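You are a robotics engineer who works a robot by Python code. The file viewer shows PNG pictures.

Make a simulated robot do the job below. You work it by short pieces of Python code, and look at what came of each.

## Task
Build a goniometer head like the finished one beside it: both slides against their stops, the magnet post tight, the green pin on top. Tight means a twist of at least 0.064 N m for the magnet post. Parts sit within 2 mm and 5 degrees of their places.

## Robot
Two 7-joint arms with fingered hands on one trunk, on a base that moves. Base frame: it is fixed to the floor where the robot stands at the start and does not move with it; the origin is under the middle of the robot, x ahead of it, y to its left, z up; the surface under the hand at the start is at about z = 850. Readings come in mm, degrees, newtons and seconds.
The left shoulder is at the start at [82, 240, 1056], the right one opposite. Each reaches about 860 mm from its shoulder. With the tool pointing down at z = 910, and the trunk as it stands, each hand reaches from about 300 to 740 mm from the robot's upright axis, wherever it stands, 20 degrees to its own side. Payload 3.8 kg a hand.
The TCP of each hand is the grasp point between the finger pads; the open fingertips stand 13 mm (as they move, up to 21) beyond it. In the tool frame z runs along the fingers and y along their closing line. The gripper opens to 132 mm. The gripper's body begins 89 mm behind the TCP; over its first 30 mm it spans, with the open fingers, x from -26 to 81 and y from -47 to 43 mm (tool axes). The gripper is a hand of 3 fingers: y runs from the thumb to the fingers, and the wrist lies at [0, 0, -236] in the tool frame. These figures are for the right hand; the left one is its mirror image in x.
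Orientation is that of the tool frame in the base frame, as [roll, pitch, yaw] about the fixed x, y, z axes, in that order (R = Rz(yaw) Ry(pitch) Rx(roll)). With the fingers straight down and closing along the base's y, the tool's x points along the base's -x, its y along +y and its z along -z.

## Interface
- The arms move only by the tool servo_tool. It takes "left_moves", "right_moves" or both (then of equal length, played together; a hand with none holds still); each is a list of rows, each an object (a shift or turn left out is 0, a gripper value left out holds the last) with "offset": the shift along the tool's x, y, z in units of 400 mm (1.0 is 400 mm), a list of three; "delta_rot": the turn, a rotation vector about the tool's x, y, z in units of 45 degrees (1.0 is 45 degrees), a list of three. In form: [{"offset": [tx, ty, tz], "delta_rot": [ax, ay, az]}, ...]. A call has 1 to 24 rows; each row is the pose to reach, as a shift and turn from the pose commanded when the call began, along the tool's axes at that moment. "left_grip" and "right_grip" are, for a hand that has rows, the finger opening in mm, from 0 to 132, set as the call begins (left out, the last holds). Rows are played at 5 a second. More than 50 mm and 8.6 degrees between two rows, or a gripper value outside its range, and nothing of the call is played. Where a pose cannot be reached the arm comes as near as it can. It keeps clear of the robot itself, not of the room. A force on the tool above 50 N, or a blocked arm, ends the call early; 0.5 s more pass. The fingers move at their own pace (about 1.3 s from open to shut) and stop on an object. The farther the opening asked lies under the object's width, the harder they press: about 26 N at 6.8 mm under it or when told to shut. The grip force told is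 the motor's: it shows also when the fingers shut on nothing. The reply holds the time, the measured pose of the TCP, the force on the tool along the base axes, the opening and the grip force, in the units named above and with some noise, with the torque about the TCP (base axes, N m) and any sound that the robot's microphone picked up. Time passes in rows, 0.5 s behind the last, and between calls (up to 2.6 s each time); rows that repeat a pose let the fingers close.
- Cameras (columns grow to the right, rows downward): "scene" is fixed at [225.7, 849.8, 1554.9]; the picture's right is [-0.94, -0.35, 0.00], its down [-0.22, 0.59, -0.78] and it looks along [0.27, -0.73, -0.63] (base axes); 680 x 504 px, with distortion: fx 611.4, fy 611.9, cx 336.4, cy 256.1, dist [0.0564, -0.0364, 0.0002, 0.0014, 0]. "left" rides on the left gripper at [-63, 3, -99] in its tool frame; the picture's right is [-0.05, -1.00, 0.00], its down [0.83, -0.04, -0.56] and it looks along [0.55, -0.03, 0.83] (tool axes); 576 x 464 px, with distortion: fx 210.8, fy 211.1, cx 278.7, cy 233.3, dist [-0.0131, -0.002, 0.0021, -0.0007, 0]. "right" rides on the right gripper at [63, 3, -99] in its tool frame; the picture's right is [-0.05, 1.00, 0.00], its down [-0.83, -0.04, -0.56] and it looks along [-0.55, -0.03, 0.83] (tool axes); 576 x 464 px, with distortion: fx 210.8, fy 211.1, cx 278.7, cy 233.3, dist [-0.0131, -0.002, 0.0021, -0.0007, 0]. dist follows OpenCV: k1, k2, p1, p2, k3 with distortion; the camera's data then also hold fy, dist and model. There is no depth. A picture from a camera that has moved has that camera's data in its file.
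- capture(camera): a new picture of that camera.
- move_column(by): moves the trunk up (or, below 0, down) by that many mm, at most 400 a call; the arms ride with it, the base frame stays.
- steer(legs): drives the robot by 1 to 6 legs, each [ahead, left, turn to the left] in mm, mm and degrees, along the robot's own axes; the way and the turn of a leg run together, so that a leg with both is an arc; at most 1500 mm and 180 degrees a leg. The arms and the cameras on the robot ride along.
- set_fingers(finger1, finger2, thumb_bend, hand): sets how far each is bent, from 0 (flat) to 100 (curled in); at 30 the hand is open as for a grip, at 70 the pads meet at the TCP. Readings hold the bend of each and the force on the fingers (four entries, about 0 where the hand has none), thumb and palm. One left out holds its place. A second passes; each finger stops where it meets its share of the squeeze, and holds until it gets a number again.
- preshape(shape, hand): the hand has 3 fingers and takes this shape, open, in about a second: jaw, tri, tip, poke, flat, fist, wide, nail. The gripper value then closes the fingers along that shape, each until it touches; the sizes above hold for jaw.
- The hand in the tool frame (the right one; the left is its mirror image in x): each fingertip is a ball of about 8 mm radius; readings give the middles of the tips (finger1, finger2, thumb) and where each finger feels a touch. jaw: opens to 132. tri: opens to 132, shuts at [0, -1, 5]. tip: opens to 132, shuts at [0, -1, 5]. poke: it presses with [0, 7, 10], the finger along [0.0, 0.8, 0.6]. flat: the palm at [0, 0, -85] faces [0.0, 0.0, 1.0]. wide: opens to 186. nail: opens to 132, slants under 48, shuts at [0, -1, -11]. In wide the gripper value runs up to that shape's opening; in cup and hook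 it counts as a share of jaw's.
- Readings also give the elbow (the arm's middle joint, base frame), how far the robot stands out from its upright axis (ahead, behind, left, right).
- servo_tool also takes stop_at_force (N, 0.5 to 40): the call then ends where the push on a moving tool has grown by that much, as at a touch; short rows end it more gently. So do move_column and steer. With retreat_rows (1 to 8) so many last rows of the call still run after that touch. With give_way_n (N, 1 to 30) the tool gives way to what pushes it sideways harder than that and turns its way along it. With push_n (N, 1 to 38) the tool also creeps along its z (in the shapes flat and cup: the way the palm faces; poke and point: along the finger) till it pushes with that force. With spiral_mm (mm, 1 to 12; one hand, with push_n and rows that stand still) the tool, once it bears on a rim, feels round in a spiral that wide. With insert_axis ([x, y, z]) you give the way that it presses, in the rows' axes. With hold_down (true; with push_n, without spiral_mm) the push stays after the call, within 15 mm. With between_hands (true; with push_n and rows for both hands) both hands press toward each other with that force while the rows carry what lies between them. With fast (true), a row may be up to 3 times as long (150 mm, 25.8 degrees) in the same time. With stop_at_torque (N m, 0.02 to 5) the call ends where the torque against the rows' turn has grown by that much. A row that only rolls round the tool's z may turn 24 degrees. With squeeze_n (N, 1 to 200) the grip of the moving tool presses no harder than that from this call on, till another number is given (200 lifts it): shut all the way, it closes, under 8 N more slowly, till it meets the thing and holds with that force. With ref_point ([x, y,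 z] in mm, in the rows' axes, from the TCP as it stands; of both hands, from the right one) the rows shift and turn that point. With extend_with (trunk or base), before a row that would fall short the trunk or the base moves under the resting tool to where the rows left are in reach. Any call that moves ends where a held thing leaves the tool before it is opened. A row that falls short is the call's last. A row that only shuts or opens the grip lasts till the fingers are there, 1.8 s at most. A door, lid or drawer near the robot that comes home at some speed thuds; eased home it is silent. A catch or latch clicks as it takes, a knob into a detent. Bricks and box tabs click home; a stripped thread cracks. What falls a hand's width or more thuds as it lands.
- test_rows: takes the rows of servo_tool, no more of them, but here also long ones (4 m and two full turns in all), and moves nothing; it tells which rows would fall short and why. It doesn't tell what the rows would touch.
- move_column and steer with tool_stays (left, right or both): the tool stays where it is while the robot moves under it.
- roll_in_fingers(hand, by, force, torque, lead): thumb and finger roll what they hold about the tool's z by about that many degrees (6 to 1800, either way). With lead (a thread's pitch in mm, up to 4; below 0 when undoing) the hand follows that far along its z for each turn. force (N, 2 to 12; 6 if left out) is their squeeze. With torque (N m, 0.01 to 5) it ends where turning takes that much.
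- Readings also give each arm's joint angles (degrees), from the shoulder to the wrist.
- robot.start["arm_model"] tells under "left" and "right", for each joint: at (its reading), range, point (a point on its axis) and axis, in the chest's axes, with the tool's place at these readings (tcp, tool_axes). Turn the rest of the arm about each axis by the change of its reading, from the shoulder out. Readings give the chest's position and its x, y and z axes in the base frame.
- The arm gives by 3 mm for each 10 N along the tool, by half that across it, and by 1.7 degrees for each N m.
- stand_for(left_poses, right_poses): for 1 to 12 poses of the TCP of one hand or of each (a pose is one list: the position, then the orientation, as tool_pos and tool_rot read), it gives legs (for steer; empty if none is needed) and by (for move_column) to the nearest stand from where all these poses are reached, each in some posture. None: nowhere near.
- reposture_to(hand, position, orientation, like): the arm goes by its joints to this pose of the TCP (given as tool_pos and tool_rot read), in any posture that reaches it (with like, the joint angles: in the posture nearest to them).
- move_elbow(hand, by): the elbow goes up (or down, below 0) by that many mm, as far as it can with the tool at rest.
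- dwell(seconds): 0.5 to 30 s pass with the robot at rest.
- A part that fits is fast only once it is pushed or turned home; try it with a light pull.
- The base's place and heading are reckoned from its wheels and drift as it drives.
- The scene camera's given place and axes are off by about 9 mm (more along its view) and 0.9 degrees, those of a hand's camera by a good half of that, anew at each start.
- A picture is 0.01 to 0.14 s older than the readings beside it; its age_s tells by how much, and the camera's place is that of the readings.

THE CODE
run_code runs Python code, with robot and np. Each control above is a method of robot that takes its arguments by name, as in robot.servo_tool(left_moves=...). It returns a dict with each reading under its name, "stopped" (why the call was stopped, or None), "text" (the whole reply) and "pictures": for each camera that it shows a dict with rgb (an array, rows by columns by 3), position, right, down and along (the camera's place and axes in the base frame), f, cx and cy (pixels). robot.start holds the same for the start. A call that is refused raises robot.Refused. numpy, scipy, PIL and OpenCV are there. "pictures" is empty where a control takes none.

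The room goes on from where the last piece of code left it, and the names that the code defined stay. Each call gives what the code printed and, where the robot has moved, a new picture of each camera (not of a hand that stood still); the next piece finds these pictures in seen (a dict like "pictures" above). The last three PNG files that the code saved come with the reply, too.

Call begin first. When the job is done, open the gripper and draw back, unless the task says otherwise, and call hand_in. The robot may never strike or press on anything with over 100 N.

Request:
begin()

```text
The code runs in /workdir/runs/start0.
time: 0.0
left_tool_pos: [228.9, 292.7, 1212.6]
left_tool_rot: [180.0, -0.1, -180.0]
left_wrist_force: [-0.3, 0.9, -0.8]
left_torque: [0.04, 0.0, 0.01]
left_opening: 131.7
left_finger_force: 0.1
left_shape: jaw
left_bend: [30.0, 30.0, 30.0]
left_finger forces: [0.1, 0.0, 0.0, 0.1, 0.0, 0.0]
left_fingertips: [[-12.4, 74.2, 4.5], [12.1, 74.4, 4.7], [0.4, -74.9, 4.3]]
left_joint angles: [63.0, 144.9, 12.3, 105.2, -22.5, 115.2, -51.3]
left_elbow: [21.8, 444.6, 1298.5]
right_tool_pos: [298.9, 54.2, 1127.0]
right_tool_rot: [-179.9, 0.0, -180.0]
right_wrist_force: [0.5, -0.6, 0.7]
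right_torque: [0.03, 0.04, 0.03]
right_opening: 132.0
right_finger_force: 0.1
right_shape: jaw
right_bend: [30.0, 30.0, 30.0]
right_finger forces: [0.0, 0.0, 0.0, 0.0, 0.0, 0.1]
right_fingertips: [[11.9, 73.9, 4.8], [-11.8, 73.6, 4.9], [0.3, -74.9, 3.7]]
right_joint angles: [140.5, 28.9, -46.9, 97.1, 120.4, -115.2, 22.6]
right_elbow: [377.6, -197.8, 1223.2]
trunk travel left (down, up): [-365.0, 117.0]
robot x, y, heading: [2.4, -1.3, -0.0]
stands out: [449.0, 280.0, 525.0, 297.0]
chest position: [43.1, -0.3, 1063.2]
chest axes: [[0.885, 0.0, -0.4656], [0.0, 1.0, 0.0], [0.4656, 0.0, 0.885]]
at 0 s; pictures: scene, right, left
```

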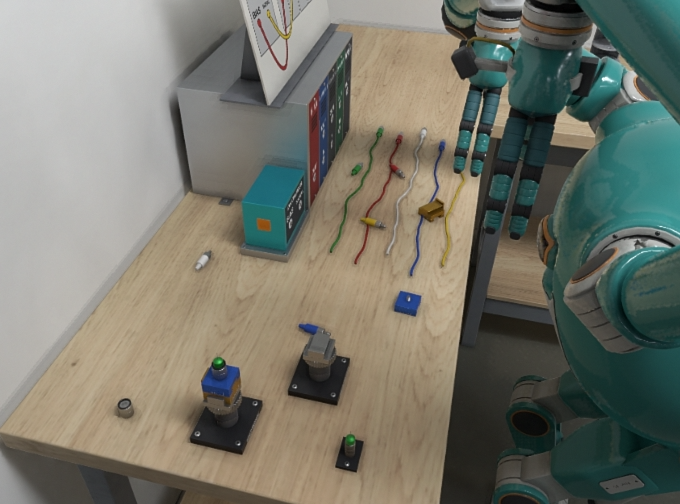

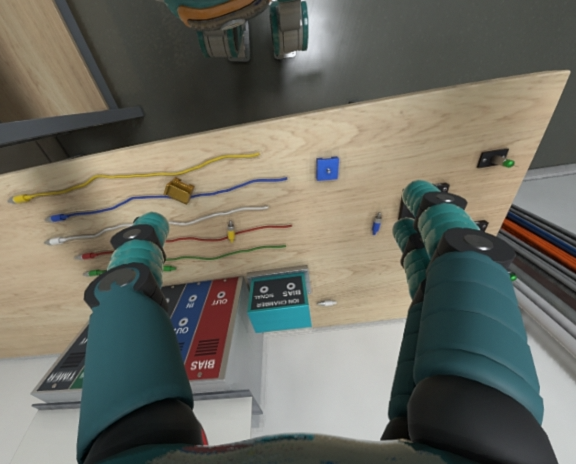

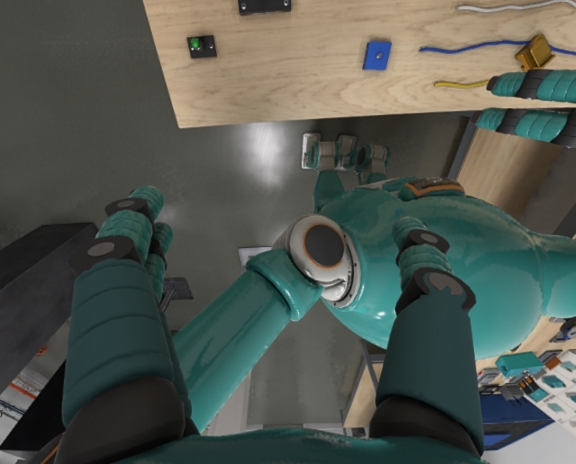

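```python
from PIL import Image
import cv2, json
print(robot.start.keys())
P=robot.start['pictures']
for k,v in P.items():
    print(k,{a:(b if a!='rgb' else b.shape) for a,b in v.items()})
print(robot.start['arm_model'])
def crop(pic,x0,y0,x1,y1,s,name):
    im=Image.fromarray(pic['rgb']).crop((x0,y0,x1,y1)).resize((int((x1-x0)*s),int((y1-y0)*s)),Image.BICUBIC)
    im.save(name)
crop(P['scene'],100,310,380,490,4,'a.png')
crop(P['scene'],330,170,480,330,6,'b.png')
```

```text
dict_keys(['stopped', 'text', 'time', 'left_tool_pos', 'left_tool_rot', 'left_wrist_force', 'left_torque', 'left_opening', 'left_finger_force', 'left_shape', 'left_bend', 'left_finger forces', 'left_fingertips', 'left_joint angles', 'left_elbow', 'right_tool_pos', 'right_tool_rot', 'right_wrist_force', 'right_torque', 'right_opening', 'right_finger_force', 'right_shape', 'right_bend', 'right_finger forces', 'right_fingertips', 'right_joint angles', 'right_elbow', 'trunk travel left (down, up)', 'robot x, y, heading', 'stands out', 'chest position', 'chest axes', 'pictures', 'arm_model'])
scene {'position': array([ 225.7,  849.8, 1554.9]), 'right': array([-0.938 , -0.3465,  0.    ]), 'down': array([-0.2181,  0.5905, -0.777 ]), 'along': array([ 0.2693, -0.7289, -0.6295]), 'f': 611.4, 'cx': 336.4, 'cy': 256.1, 'fy': 611.9, 'dist': array([ 0.0564, -0.0364,  0.0002,  0.0014,  0.    ]), 'model': 'radial', 'age_s': 0.044, 'rgb': (504, 680, 3)}
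right {'position': array([ 236.6,   58.4, 1226.2]), 'right': array([5.190e-02, 9.986e-01, 6.000e-04]), 'down': array([ 0.8306, -0.0436,  0.5551]), 'along': array([ 0.5545, -0.0283, -0.8317]), 'f': 210.8, 'cx': 278.7, 'cy': 233.3, 'fy': 211.1, 'dist': array([-0.0131, -0.002 ,  0.0021, -0.0007,  0.    ]), 'model': 'radial', 'age_s': 0.034, 'rgb': (464, 576, 3)}
left {'position': array([ 292.1,  295.8, 1311.9]), 'right': array([ 5.080e-02, -9.987e-01, -7.000e-04]), 'down': array([-0.8301, -0.0426,  0.5559]), 'along': array([-0.5552, -0.0278, -0.8312]), 'f': 210.8, 'cx': 278.7, 'cy': 233.3, 'fy': 211.1, 'dist': array([-0.0131, -0.002 ,  0.0021, -0.0007,  0.    ]), 'model': 'radial', 'age_s': 0.019, 'rgb': (464, 576, 3)}
{'left': {'at': [62.98, 144.86, 12.27, 105.21, -22.51, 115.16, -51.27], 'range': [[-66.0, 170.0], [-23.0, 147.0], [-147.0, 147.0], [2.0, 144.0], [-164.0, 164.0], [-115.0, 115.0], [-172.0, 172.0]], 'point': [[20.0, 173.9, 0.0], [38.2, 239.6, 10.6], [-14.5, 304.8, 58.9], [-128.6, 445.0, 197.2], [-101.3, 407.2, 285.3], [-14.9, 292.5, 427.9], [10.7, 292.5, 379.3]], 'axis': [[0.0, -0.9553, -0.2955], [0.4544, -0.2633, 0.851], [0.5444, -0.6741, -0.4992], [0.7856, 0.6184, 0.0216], [-0.4267, 0.5666, -0.7049], [0.5542, 0.7798, 0.2914], [-0.4655, 0.0001, 0.8851]], 'slides': [False, False, False, False, False, False, False], 'tcp': [95.1, 292.5, 218.8], 'tool_axes': [[-0.8851, 0.0005, -0.4655], [0.0005, 1.0, 0.0001], [0.4655, -0.0001, -0.8851]]}, 'right': {'at': [140.47, 28.92, -46.91, 97.11, 120.37, -115.17, 22.62], 'range': [[-66.0, 170.0], [-23.0, 147.0], [-147.0, 147.0], [2.0, 144.0], [-164.0, 164.0], [-115.0, 115.0], [-172.0, 172.0]], 'point': [[20.0, -173.9, 0.0], [33.0, -232.2, 34.5], [93.3, -229.4, 110.1], [221.1, -197.9, 295.8], [189.6, -114.4, 340.3], [87.2, 54.7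, 383.6], [112.8, 54.7, 335.0]], 'axis': [[0.0, -0.9553, 0.2955], [0.7713, -0.1881, -0.608], [0.6232, 0.0289, 0.7816], [-0.6517, -0.5333, 0.5394], [-0.5062, 0.8354, 0.2143], [0.8168, 0.3847, 0.4299], [0.4657, 0.0001, -0.8849]], 'slides': [False, False, False, False, False, False, False], 'tcp': [197.2, 54.7, 174.5], 'tool_axes': [[-0.8849, 0.0, -0.4657], [-0.0001, 1.0, 0.0001], [0.4657, 0.0001, -0.8849]]}}
at 0 s; pictures: a.png, b.png
```

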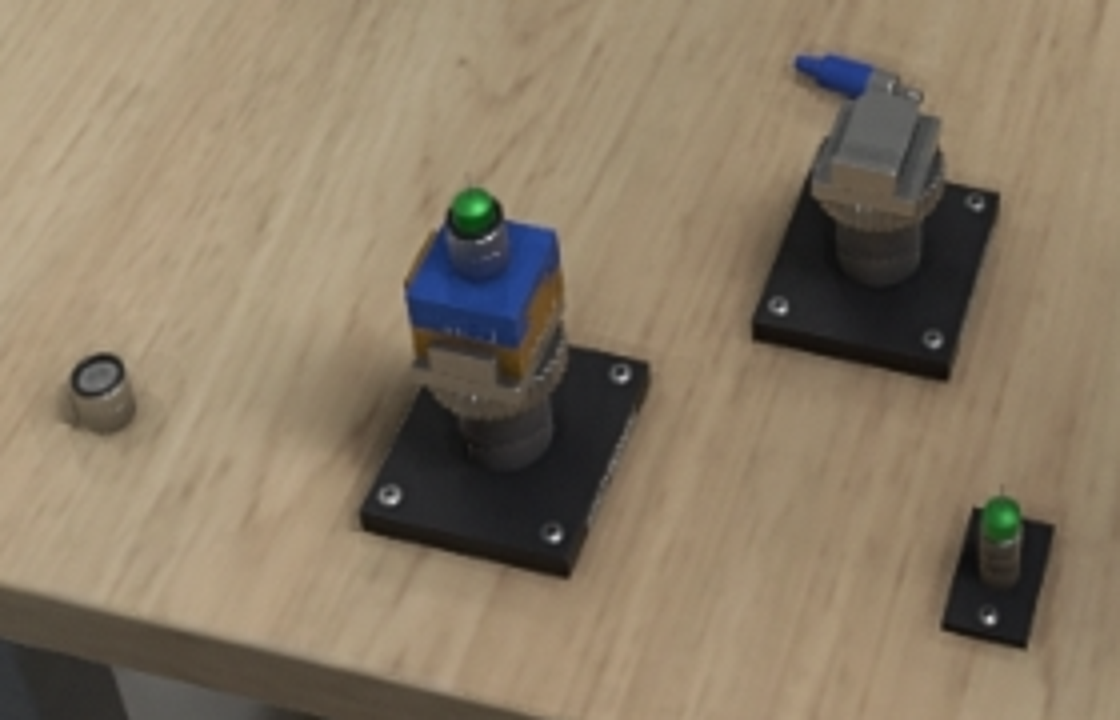

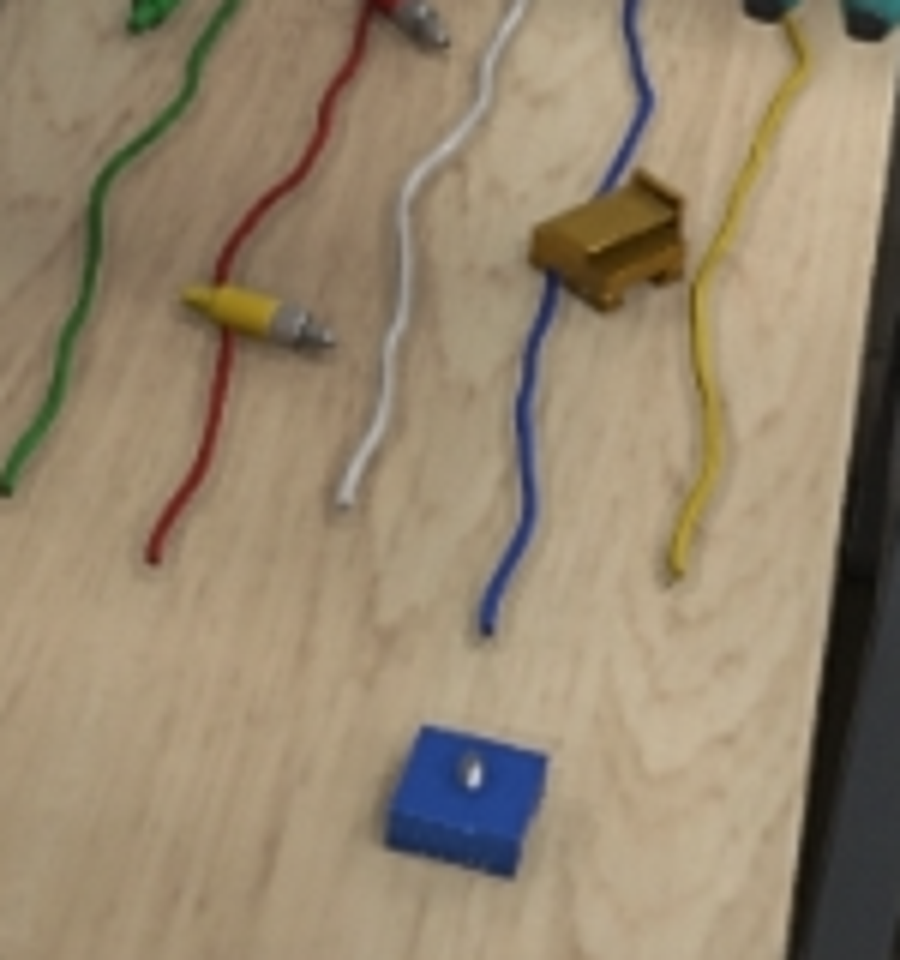

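```python
from scipy.spatial.transform import Rotation as Rot
def K(p): return np.array([[p['f'],0,p['cx']],[0,p['fy'],p['cy']],[0,0,1.]])
def Rc(p):
    M=np.array([p['right'],p['down'],p['along']]).T
    u,s,vt=np.linalg.svd(M); return u@vt
def ray(p,u,v):
    n=cv2.undistortPoints(np.array([[[u,v]]],float),K(p),np.array(p['dist']))[0,0]
    d=Rc(p)@np.array([n[0],n[1],1.]); return np.array(p['position']),d/np.linalg.norm(d)
def onz(p,u,v,z):
    o,d=ray(p,u,v); return o+d*(z-o[2])/d[2]
def proj(p,X):
    X=np.atleast_2d(np.array(X,float)); c=(X-np.array(p['position']))@Rc(p)
    return cv2.projectPoints(c,np.zeros(3),np.zeros(3),K(p),np.array(p['dist']))[0][:,0]
def tri(obs):
    A=np.zeros((3,3));b=np.zeros(3);rs=[]
    for p,u,v in obs:
        o,d=ray(p,u,v);M=np.eye(3)-np.outer(d,d);A+=M;b+=M@o;rs.append((M,o))
    X=np.linalg.solve(A,b); return X,[round(float(np.linalg.norm(M@(X-o))),1) for M,o in rs]
np.set_printoptions(precision=2,suppress=True)
S=P['scene']
for n,(u,v,z) in dict(blue=(408,299,862),brass=(432,208,862),post=(125,405,865),pin=(350,440,885),base=(320,371,858),model=(227,419,858),c1=(0,440,850),c2=(440,503,850),c3=(470,170,850)).items():
    print(n,onz(S,u,v,z))
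print(tri([(S,408.5,298),(P['right'],329,171),(P['left'],378,56)]))
print(tri([(S,350,439.5),(P['right'],509,163),(P['left'],195,44)]))
print(tri([(S,432,207),(P['right'],179,190),(P['left'],535,52)]))
```

```text
blue [371.92 112.16 862.  ]
brass [ 396.39 -160.85  862.  ]
post [680.52 455.15 865.  ]
pin [368.25 414.58 885.  ]
base [453.67 302.31 858.  ]
model [541.61 423.71 858.  ]
c1 [811.06 549.65 850.  ]
c2 [244.44 436.55 850.  ]
c3 [ 355.41 -351.2   850.  ]
(array([355.56, 137.49, 882.26]), [12.0, 8.0, 5.0])
(array([353.19, 423.13, 893.6 ]), [13.3, 9.9, 4.1])
(array([ 379.38, -122.62,  880.17]), [14.3, 11.1, 6.4])
at 0 s; pictures: none, as the robot has not moved
```

```python
import pickle
last=dict(robot.start)
def Rm(rpy): return Rot.from_euler('xyz',rpy,degrees=True).as_matrix()
def rpy(R): return Rot.from_matrix(R).as_euler('xyz',degrees=True)
def meas(h,r=None):
    r=r or last
    return np.array(r[h+'_tool_pos'],float),Rm(r[h+'_tool_rot'])
cmd={h:meas(h) for h in('left','right')}
def upd(r,sync=()):
    last.update({k:v for k,v in r.items() if k!='pictures'})
    for h in sync: cmd[h]=meas(h)
    return r
def brief(r,h='left'):
    print('t',r['time'],'stop',r['stopped'],'pos',r[h+'_tool_pos'],'rot',r[h+'_tool_rot'],'F',r[h+'_wrist_force'],'T',r[h+'_torque'],'open',r[h+'_opening'],'gf',r[h+'_finger_force'],'q',r[h+'_joint angles'])
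    for l in r['text'].split('\n'):
        k=l.split(':')[0]
        if not(k.startswith('left_') or k.startswith('right_') or k in('time','trunk travel left (down, up)','robot x, y, heading','stands out','chest position','chest axes')): print('   >',l)
def mkrows(h,ways,step=30,astep=7):
    p0,R0=cmd[h]; rows=[]; pp,RR=p0,R0
    for p,R in ways:
        p=np.array(p,float); R=RR if R is None else R
        rv=Rot.from_matrix(RR.T@R).as_rotvec()
        n=int(max(1,np.ceil(np.linalg.norm(p-pp)/step-1e-6),np.ceil(np.degrees(np.linalg.norm(rv))/astep-1e-6)))
        for i in range(1,n+1):
            rows.append((pp+(p-pp)*i/n,RR@Rot.from_rotvec(rv*i/n).as_matrix()))
        pp,RR=p,R
    return rows
def enc(h,poses):
    p0,R0=cmd[h]
    return [dict(offset=(R0.T@(p-p0)/400).tolist(),delta_rot=(np.degrees(Rot.from_matrix(R0.T@R).as_rotvec())/45).tolist()) for p,R in poses]
def go(h,p=None,R=None,step=30,astep=7,grip=None,hold=0,quiet=False,ways=None,**kw):
    if ways is None: ways=[(cmd[h][0] if p is None else p,R)]
    poses=mkrows(h,ways,step,astep); poses+= [poses[-1]]*hold
    while poses:
        ch,poses=poses[:20],poses[20:]
        a={h+'_moves':enc(h,ch)}
        if grip is not None: a[h+'_grip']=grip
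        r=upd(robot.servo_tool(**a,**kw))
        pm,Rm_=meas(h)
        err=np.linalg.norm(pm-ch[-1][0]); aerr=np.degrees(Rot.from_matrix(Rm_.T@ch[-1][1]).magnitude())
        if r['stopped'] or 'push_n' in kw or 'give_way_n' in kw or err>6 or aerr>4:
            cmd[h]=(pm,Rm_)
            if r['stopped'] or (err>6 or aerr>4): print('ERR',round(err,1),round(aerr,1)); break
        else: cmd[h]=ch[-1]
    if not quiet or r['stopped']: brief(r,h)
    return r
def test(h,ways):
    poses=mkrows(h,ways,1e4,60)
    r=robot.test_rows(**{h+'_moves':enc(h,poses)}); print(r['text'])
def Rz(a): return Rot.from_euler('z',a,degrees=True).as_matrix()
def Ry(a): return Rot.from_euler('y',a,degrees=True).as_matrix()
def Rx(a): return Rot.from_euler('x',a,degrees=True).as_matrix()
D0=np.diag([-1.,1,-1])
def down(yaw,tilt=0): return Rz(yaw)@D0@Ry(tilt)
shots=[]
def snap(cam='left'):
    r=robot.capture(camera=cam); upd(r); p=r['pictures'][cam]
    p=dict(p); p['cam']=cam
    if cam!='scene': p['tool']=meas(cam)
    shots.append(p); print('shot',len(shots)-1,cam,p['position']); return p
for yaw in (0,-90,90,-170,170):
    print(yaw); test('left',[([400,300,1100],down(0)),([450,300,1030],down(yaw/2)),([450,300,1030],down(yaw))])
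```

```text
0
every row is in reach
left fingertips at the last pose, as now bent (base frame): [[463.0, 374.0, 1026.0], [439.0, 374.0, 1026.0], [451.0, 225.0, 1027.0]]
-90
every row is in reach
left fingertips at the last pose, as now bent (base frame): [[525.0, 288.0, 1026.0], [525.0, 312.0, 1026.0], [376.0, 300.0, 1027.0]]
90
every row is in reach
left fingertips at the last pose, as now bent (base frame): [[377.0, 312.0, 1026.0], [377.0, 288.0, 1026.0], [526.0, 300.0, 1027.0]]
-170
left hand would fall short: row 5 (row 5: joint 1, 7 at its end (1 is at the shoulder); short by 1.0 mm and 39.0 degrees; another posture of the arm reaches the last pose; with extend_with the robot looks for a place from which the rows are in reach)
left fingertips at the last pose, as now bent (base frame): [[452.0, 225.0, 1026.0], [476.0, 229.0, 1026.0], [438.0, 374.0, 1027.0]]
170
every row is in reach
left fingertips at the last pose, as now bent (base frame): [[426.0, 229.0, 1026.0], [450.0, 225.0, 1026.0], [464.0, 373.0, 1027.0]]
at 0 s; pictures: scene
```

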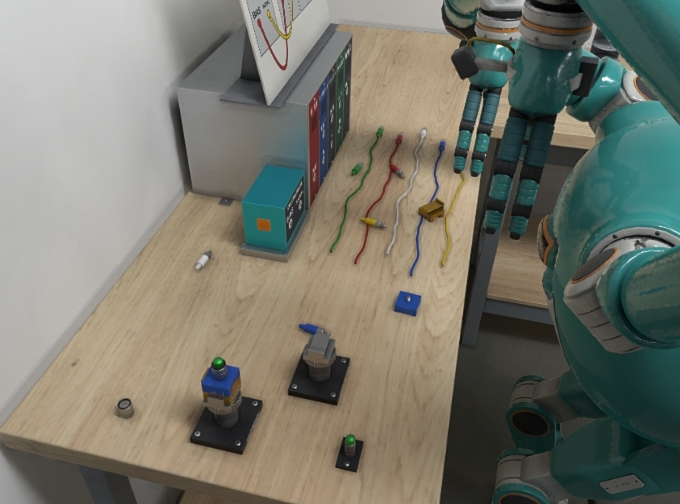

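```python
go('left',ways=[([420,320,1150],down(0)),([500,340,1050],down(0))])
p=snap()
```

```text
t 2.9 stop None pos [501.8, 339.4, 1050.1] rot [180.0, -0.2, -180.0] F [-0.7, 0.1, -0.4] T [0.0, 0.0, -0.02] open 131.7 gf 0.2 q [-5.3, 141.4, 39.1, 81.4, -47.7, 90.2, -68.2]
   > left joints allow a turn about the tool's z of: [110.0, -240.0]
shot 0 left [ 563.9  341.5 1148.8]
at 3 s; pictures: scene, left
```

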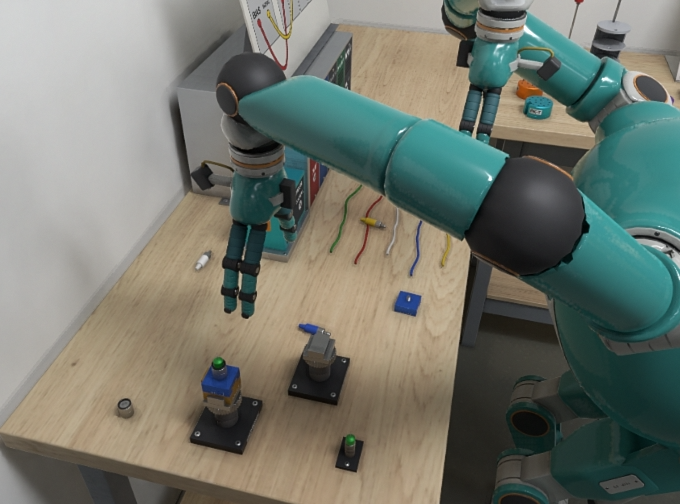

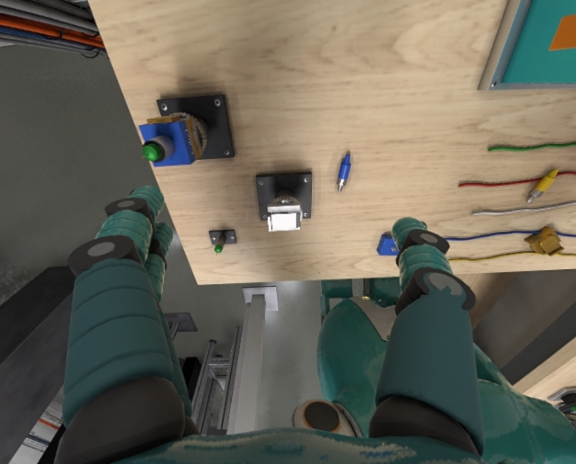

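```python
print('model pin',tri([(S,218.5,362.5),(shots[0],151,152)]))
print('pin',tri([(S,350,439.5),(shots[0],218,249)]))
print('base top',tri([(S,319.5,343),(shots[0],284,222)]))
def view(p,c,half,s,name,flip=True):
    x0,y0=int(c[0]-half),int(c[1]-half)
    im=Image.fromarray(p['rgb']).crop((x0,y0,x0+2*half,y0+2*half)).resize((2*half*s,2*half*s),Image.BICUBIC)
    if flip: im=im.rotate(180)
    im.save(name); print('crop',x0,y0,s)
crop(shots[0],120,80,370,280,4,'a.png')
```

```text
model pin (array([526.97, 434.04, 989.77]), [3.7, 3.7])
pin (array([364.98, 422.47, 899.26]), [0.8, 0.8])
base top (array([443.39, 328.43, 946.82]), [1.0, 1.0])
at 3 s; pictures: a.png
```

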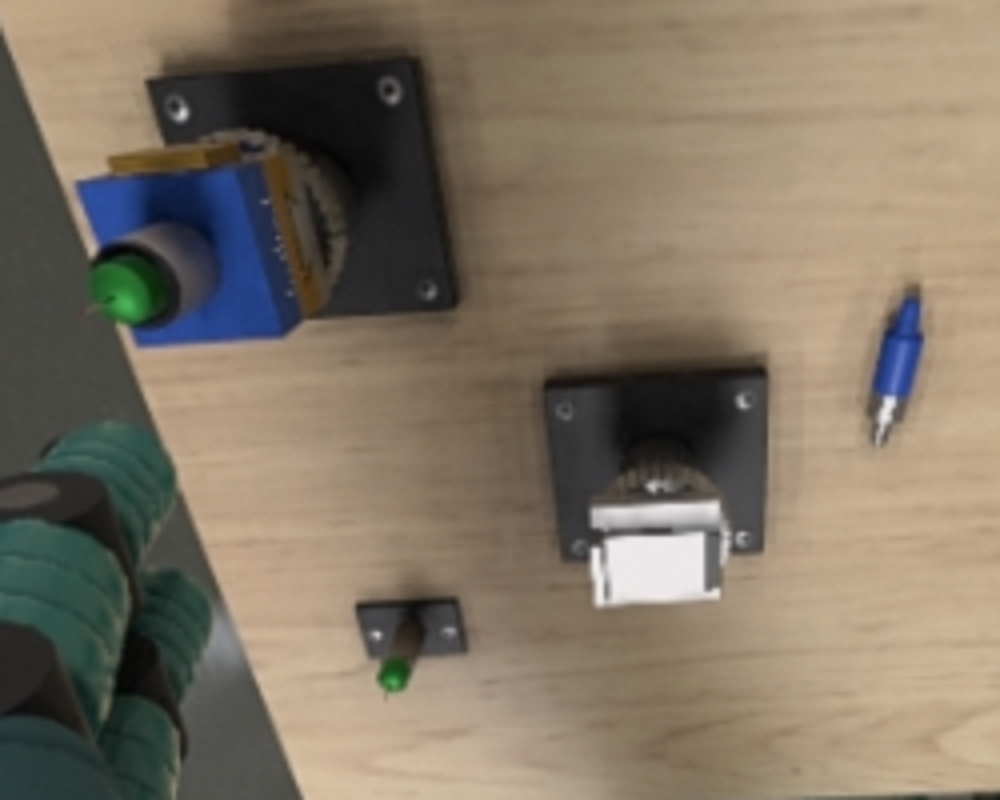

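```python
B=np.array([443.,328,945])
def look(h,X,yaw,tp,tilt=0,**kw):
    R=down(yaw,tilt); return go(h,np.array(X)-R@np.array(tp,float),R,**kw)
def zoom(p,X,half=60,s=6,flip=True):
    c=proj(p,X)[0]; x0,y0=int(round(c[0]-half)),int(round(c[1]-half))
    im=Image.fromarray(p['rgb']).crop((x0,y0,x0+2*half,y0+2*half)).resize((2*half*s,2*half*s),Image.BICUBIC)
    if flip: im=im.rotate(180)
    return im
def sheet(ims,name,cols=2):
    w,h=ims[0].size; rows=(len(ims)+cols-1)//cols
    o=Image.new('RGB',(w*cols,h*rows))
    for i,im in enumerate(ims): o.paste(im,((i%cols)*w,(i//cols)*h))
    o.save(name)
go('left',[450,328,1050],quiet=True)
look('left',B,0,[0,0,20]); a=snap()
look('left',B,0,[-20,0,-10]); b=snap()
sheet([zoom(a,B,70,5),zoom(b,B,70,5)],'a.png')
```

```text
t 4.9 stop None pos [443.6, 328.5, 966.5] rot [180.0, 0.0, -179.9] F [0.7, 0.7, 0.6] T [0.0, -0.02, 0.01] open 131.7 gf 0.1 q [-2.0, 129.9, 35.9, 106.4, -57.1, 80.3, -54.7]
   > left joints allow a turn about the tool's z of: [120.0, -240.0]
shot 1 left [ 505.8  330.8 1064.8]
t 5.8 stop None pos [423.4, 327.7, 936.1] rot [180.0, 0.0, 180.0] F [-0.7, -1.0, -0.5] T [0.0, 0.0, -0.01] open 131.7 gf 0.0 q [-1.4, 126.3, 33.8, 113.4, -61.1, 77.5, -50.9]
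   > left joints allow a turn about the tool's z of: [120.0, -230.0]
shot 2 left [ 485.9  330.2 1035.1]
at 6 s; pictures: scene, left, a.png
```

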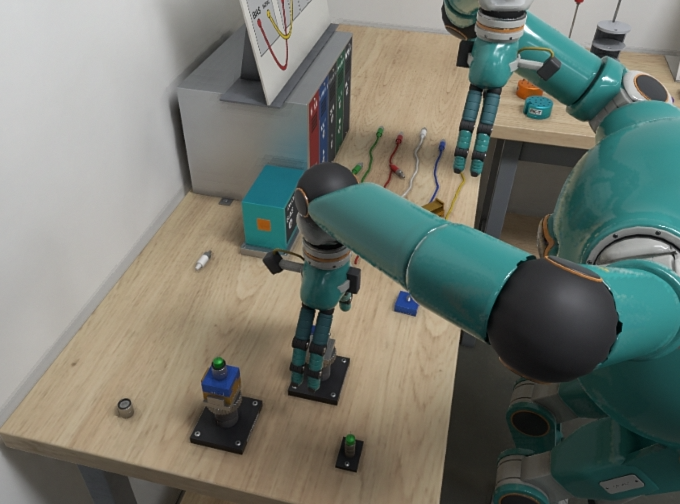

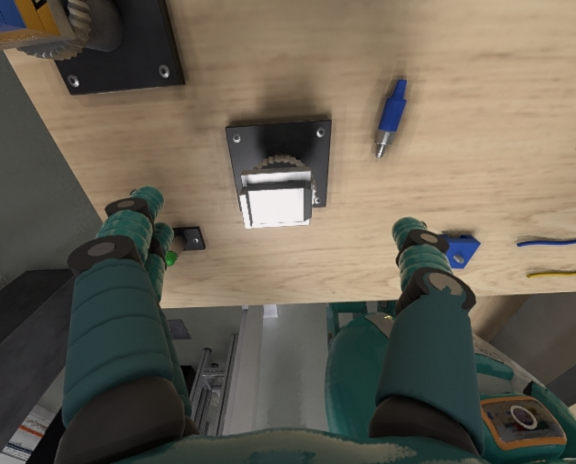

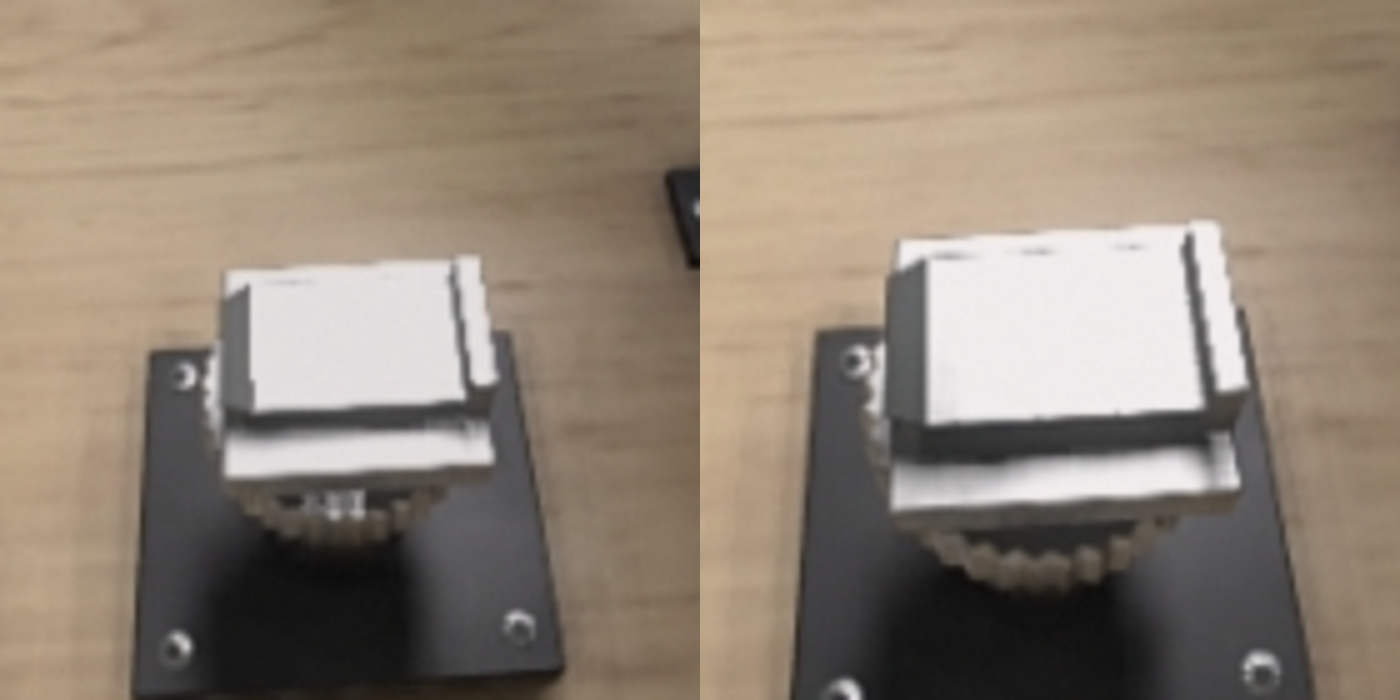

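```python
go('left',[443,328,1030],quiet=True)
go('left',[443,328,1030],down(-90),quiet=True)
look('left',B,-90,[-15,0,0]); a=snap()
R=down(-90,35); test('left',[(B-R@np.array([-15,0,0.]),R)])
sheet([zoom(a,B,70,5)],'a.png',1)
```

```text
t 10.9 stop None pos [443.3, 342.2, 945.2] rot [-180.0, 0.0, 90.0] F [0.4, -0.3, 0.5] T [0.01, 0.02, -0.02] open 131.7 gf 0.1 q [-9.9, 125.5, 43.2, 107.0, -62.3, 81.4, -144.1]
   > left joints allow a turn about the tool's z of: [30.0, -330.0]
shot 3 left [ 446.6  280.3 1044.3]
every row is in reach
left fingertips at the last pose, as now bent (base frame): [[518.0, 333.0, 944.0], [518.0, 353.0, 958.0], [369.0, 342.0, 951.0]]
at 11 s; pictures: scene, left, a.png
```

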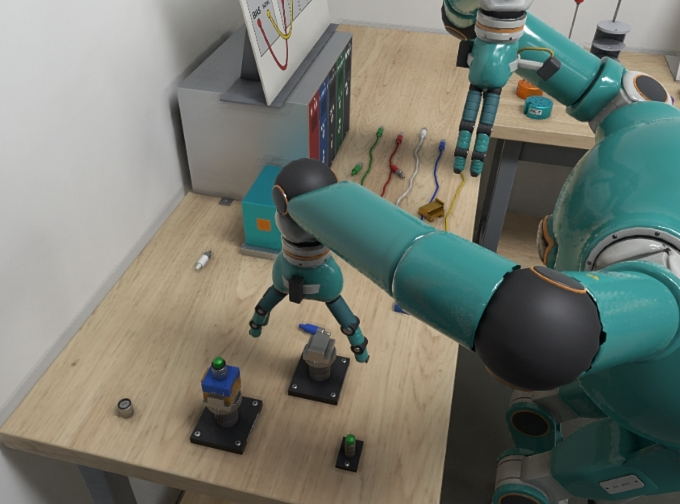

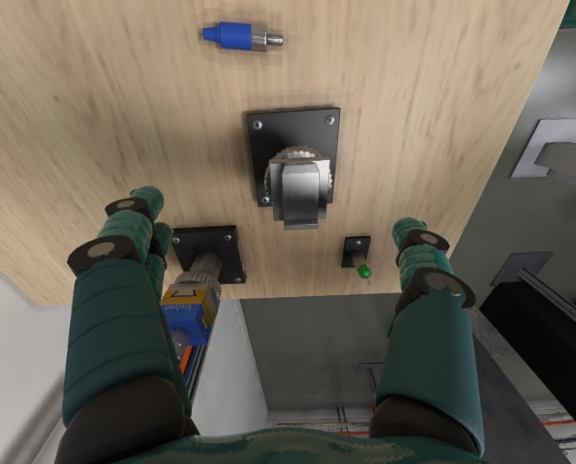

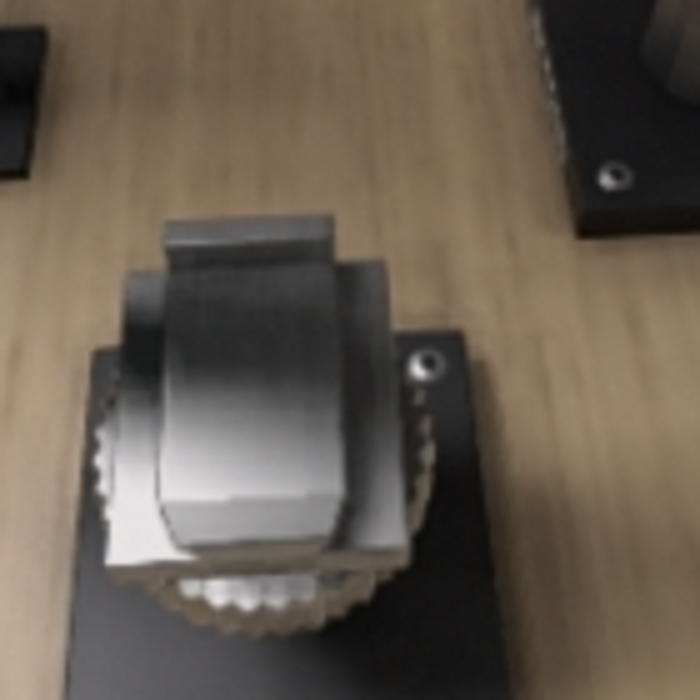

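```python
look('left',B+[-12,0,0],-90,[-25,0,-15],tilt=40); a=snap()
sheet([zoom(a,B,70,6),zoom(a,[527,434,960],70,6)],'a.png',2)
```

```text
t 12.6 stop None pos [431.7, 357.1, 951.2] rot [179.6, -39.8, 90.1] F [-0.9, 1.0, -0.2] T [-0.02, 0.0, 0.02] open 131.7 gf 0.0 q [-16.5, 145.5, 46.4, 115.0, -79.8, 96.6, -121.6]
   > left joints allow a turn about the tool's z of: [50.0, -290.0]
shot 4 left [435.8 243.3 986. ]
at 13 s; pictures: scene, left, a.png
```

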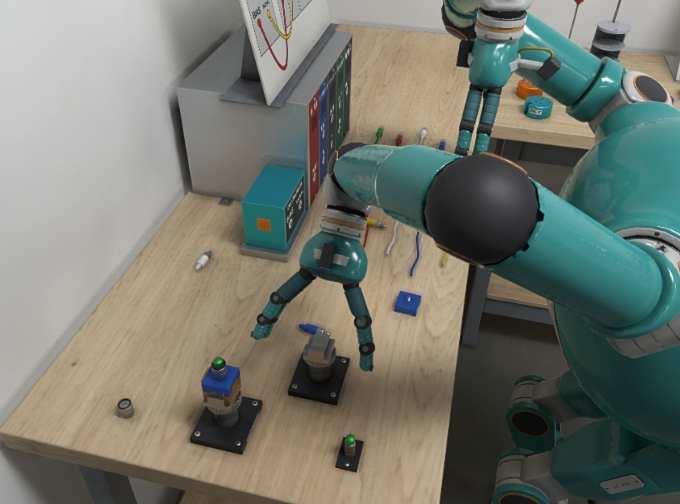

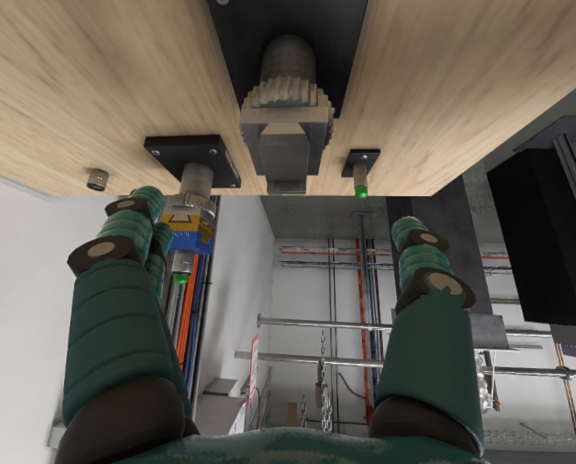

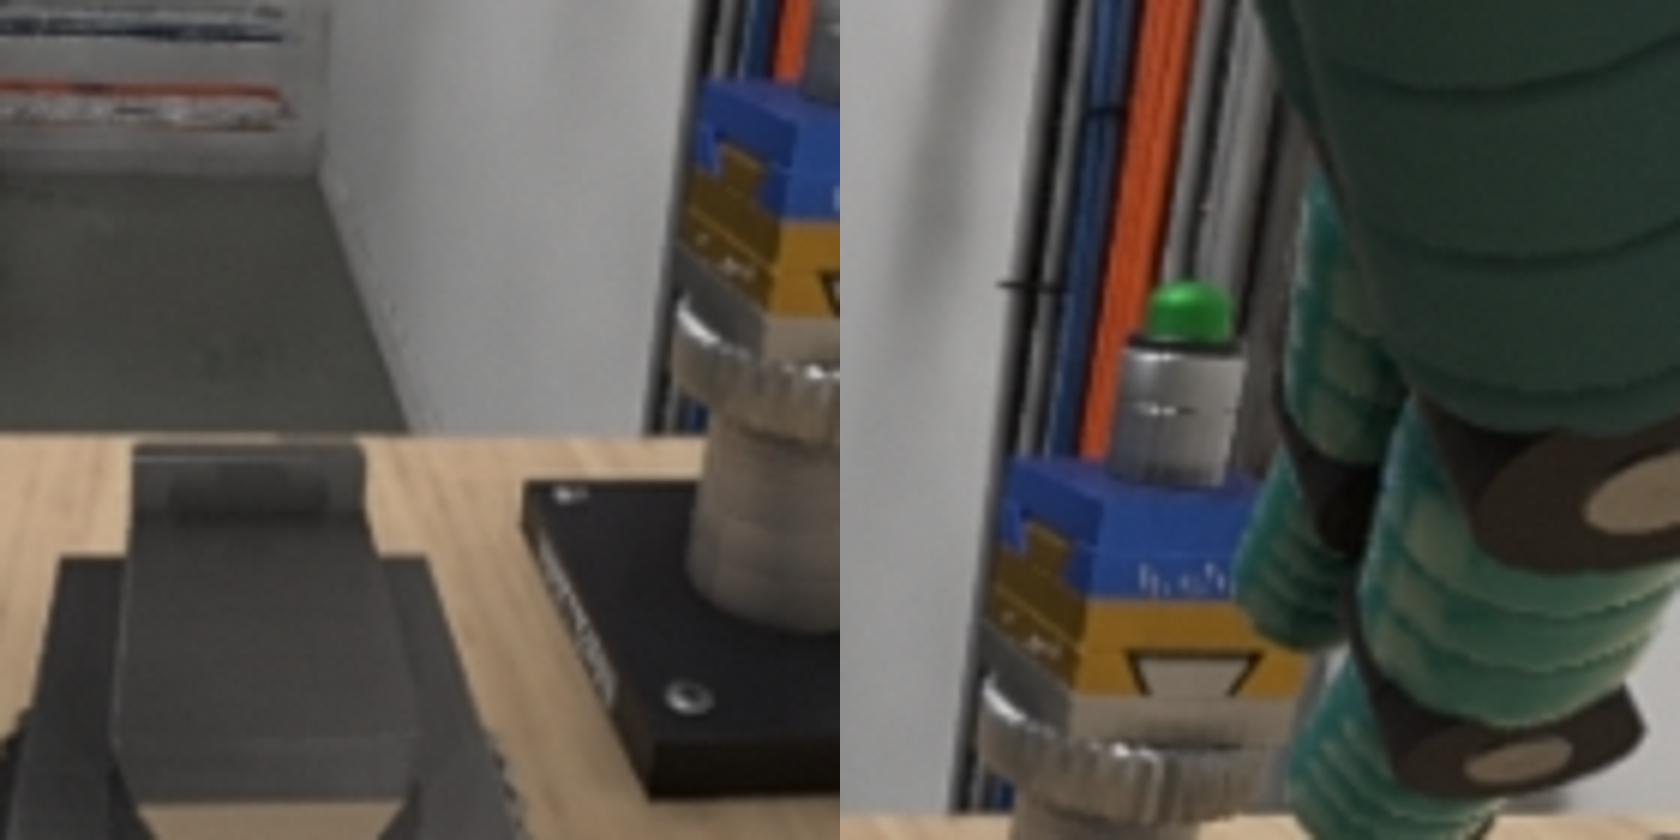

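```python
im=Image.fromarray(shots[4]['rgb']).crop((220,60,360,210)).resize((980,1050),Image.BICUBIC).rotate(180); im.save('a.png')
go('left',[440,330,1050],down(-90),quiet=True)
M=np.array([527.,434,950])
go('left',[470,400,1060],down(0),quiet=True)
go('left',[527,434,1040],down(0)); a=snap()
go('left',[527,434,1040],down(60),quiet=True); b=snap()
go('left',[527,434,1040],down(120),quiet=True); c=snap()
go('left',[527,434,1040],down(175)); d=snap()
sheet([zoom(x,M,50,6) for x in(a,b,c,d)],'b.png')
```

```text
t 18.7 stop None pos [528.1, 433.6, 1042.2] rot [-179.7, -0.1, 179.9] F [0.5, 0.3, 0.3] T [0.0, 0.0, -0.01] open 131.7 gf 0.1 q [-17.4, 137.5, 45.8, 65.1, -54.1, 95.0, -82.7]
   > left joints allow a turn about the tool's z of: [90.0, -260.0]
shot 5 left [ 590.   437.3 1140.1]
shot 6 left [ 555.7  489.2 1139. ]
shot 7 left [ 495.   485.  1140.2]
t 25.1 stop None pos [528.7, 432.8, 1041.7] rot [-179.7, -0.1, -4.8] F [0.0, -0.1, -0.4] T [0.05, 0.02, 0.03] open 131.7 gf 0.1 q [-11.4, 140.7, 34.2, 65.6, -47.9, 91.5, 90.2]
   > left joints allow a turn about the tool's z of: [270.0, -80.0]
shot 8 left [ 465.6  435.  1141.2]
at 25 s; pictures: scene, left, a.png, b.png
```

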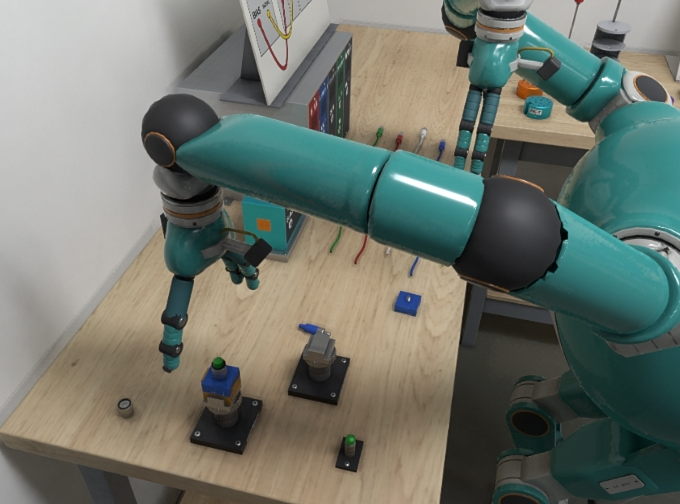

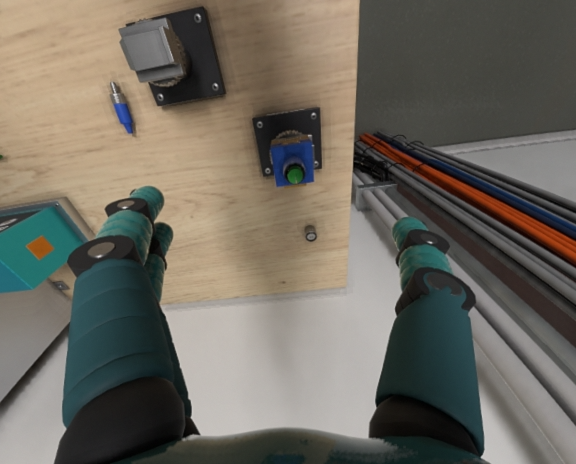

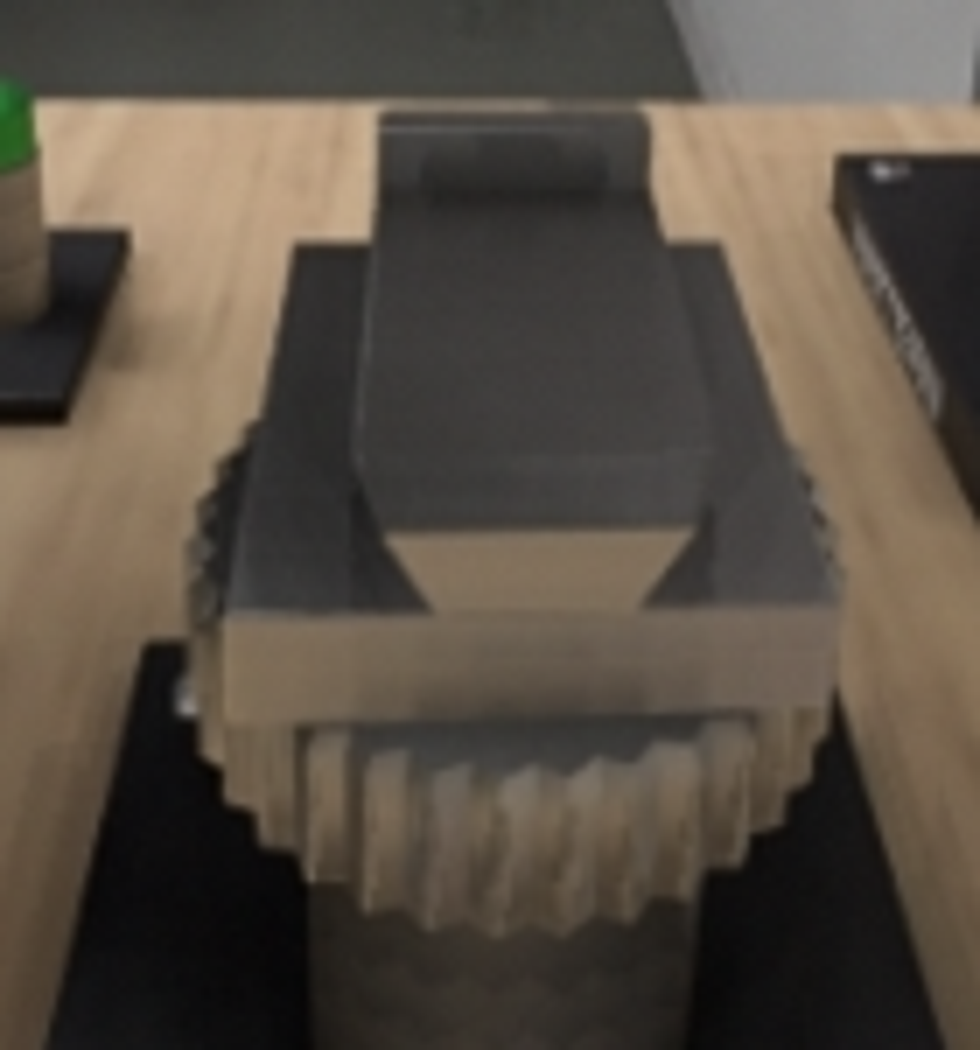

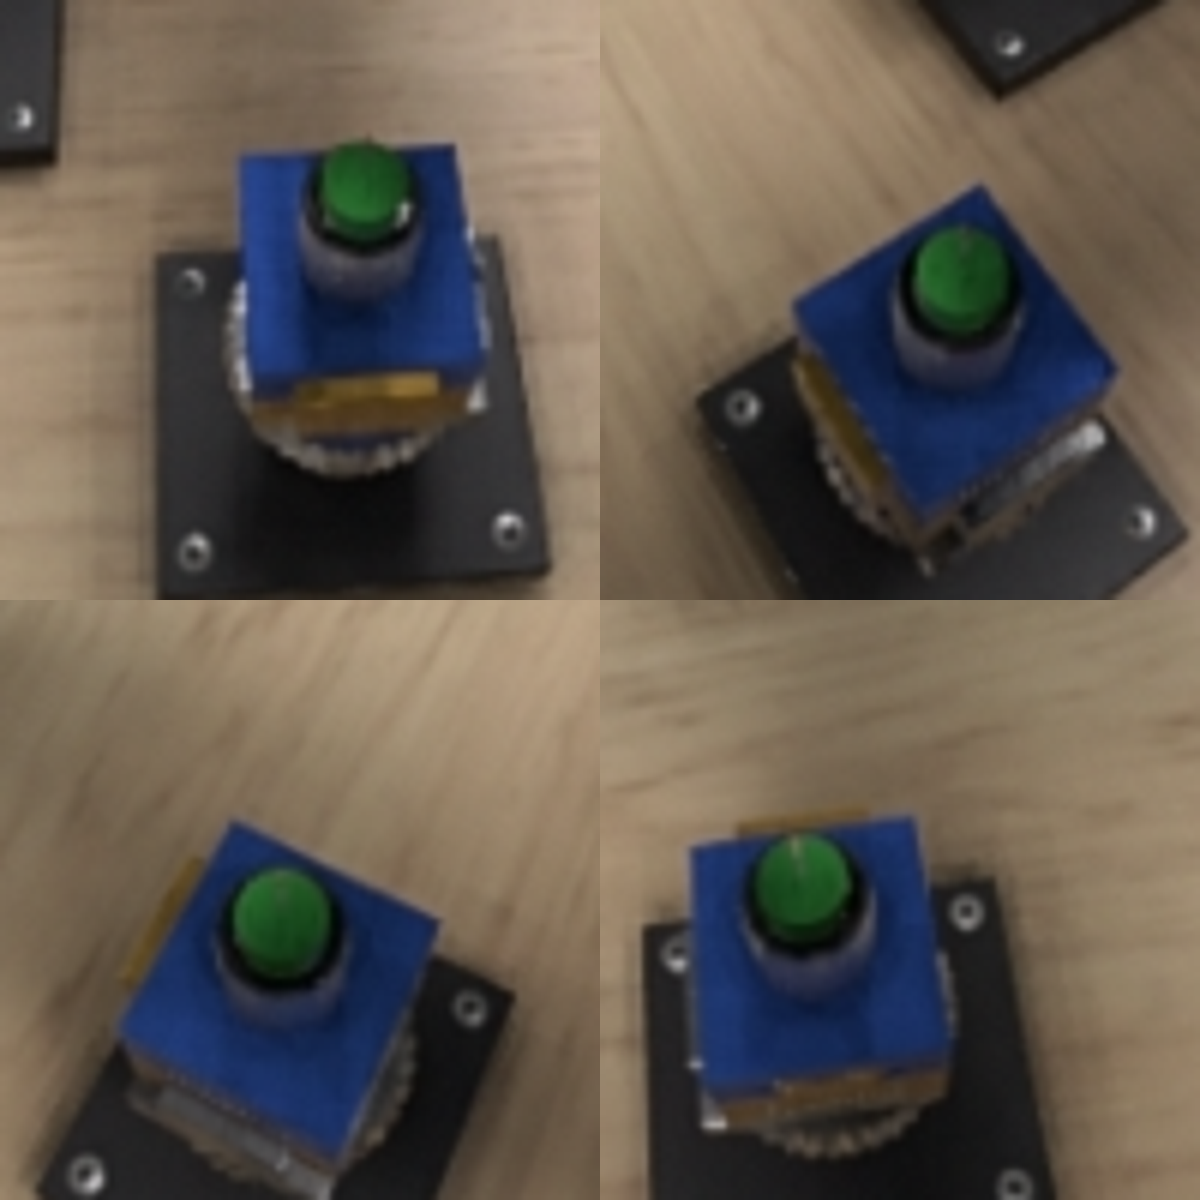

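```python
go('left',[443,328,1040],down(175),quiet=True)
ims=[]
for yaw,z,dx in((175,960,(0,0)),(135,975,(-10,-10)),(90,965,(0,-5)),(45,985,(-10,-10))):
    go('left',[443+dx[0],328+dx[1],z],down(yaw),quiet=True,hold=1); ims.append(zoom(snap(),B-[0,0,20],70,4))
sheet(ims,'a.png')
go('left',[420,280,1030],down(45),quiet=True)
Bl=np.array([368.,120,865])
go('left',[368,125,980],down(0),quiet=True,hold=1); a=snap()
go('left',[355,125,900],down(0),hold=1); b=snap()
sheet([zoom(a,Bl,50,6),zoom(b,Bl,50,6)],'b.png')
```

```text
shot 9 left [ 381.2  328.4 1060.2]
shot 10 left [ 386.8  357.9 1075.8]
shot 11 left [ 441.1  384.8 1067.1]
shot 12 left [ 475.4  363.9 1086.3]
shot 13 left [ 429.7  126.5 1080.7]
ERR 33.2 0.2
t 36.8 stop None pos [359.0, 124.7, 933.0] rot [-180.0, 0.1, 179.8] F [0.0, 0.2, 0.0] T [-0.02, 0.01, 0.02] open 131.7 gf 0.0 q [-30.1, 146.7, 77.8, 123.9, -62.3, 75.0, -11.4]
   > left hand out of reach, approached as far as the arm can: row 2 (row 2: the arm would meet the other arm; short by 5.0 mm and 0.0 degrees)
   > left joints allow a turn about the tool's z of: [0.0, -180.0]
shot 14 left [ 422.2  127.8 1032.5]
at 37 s; pictures: scene, left, a.png, b.png
```

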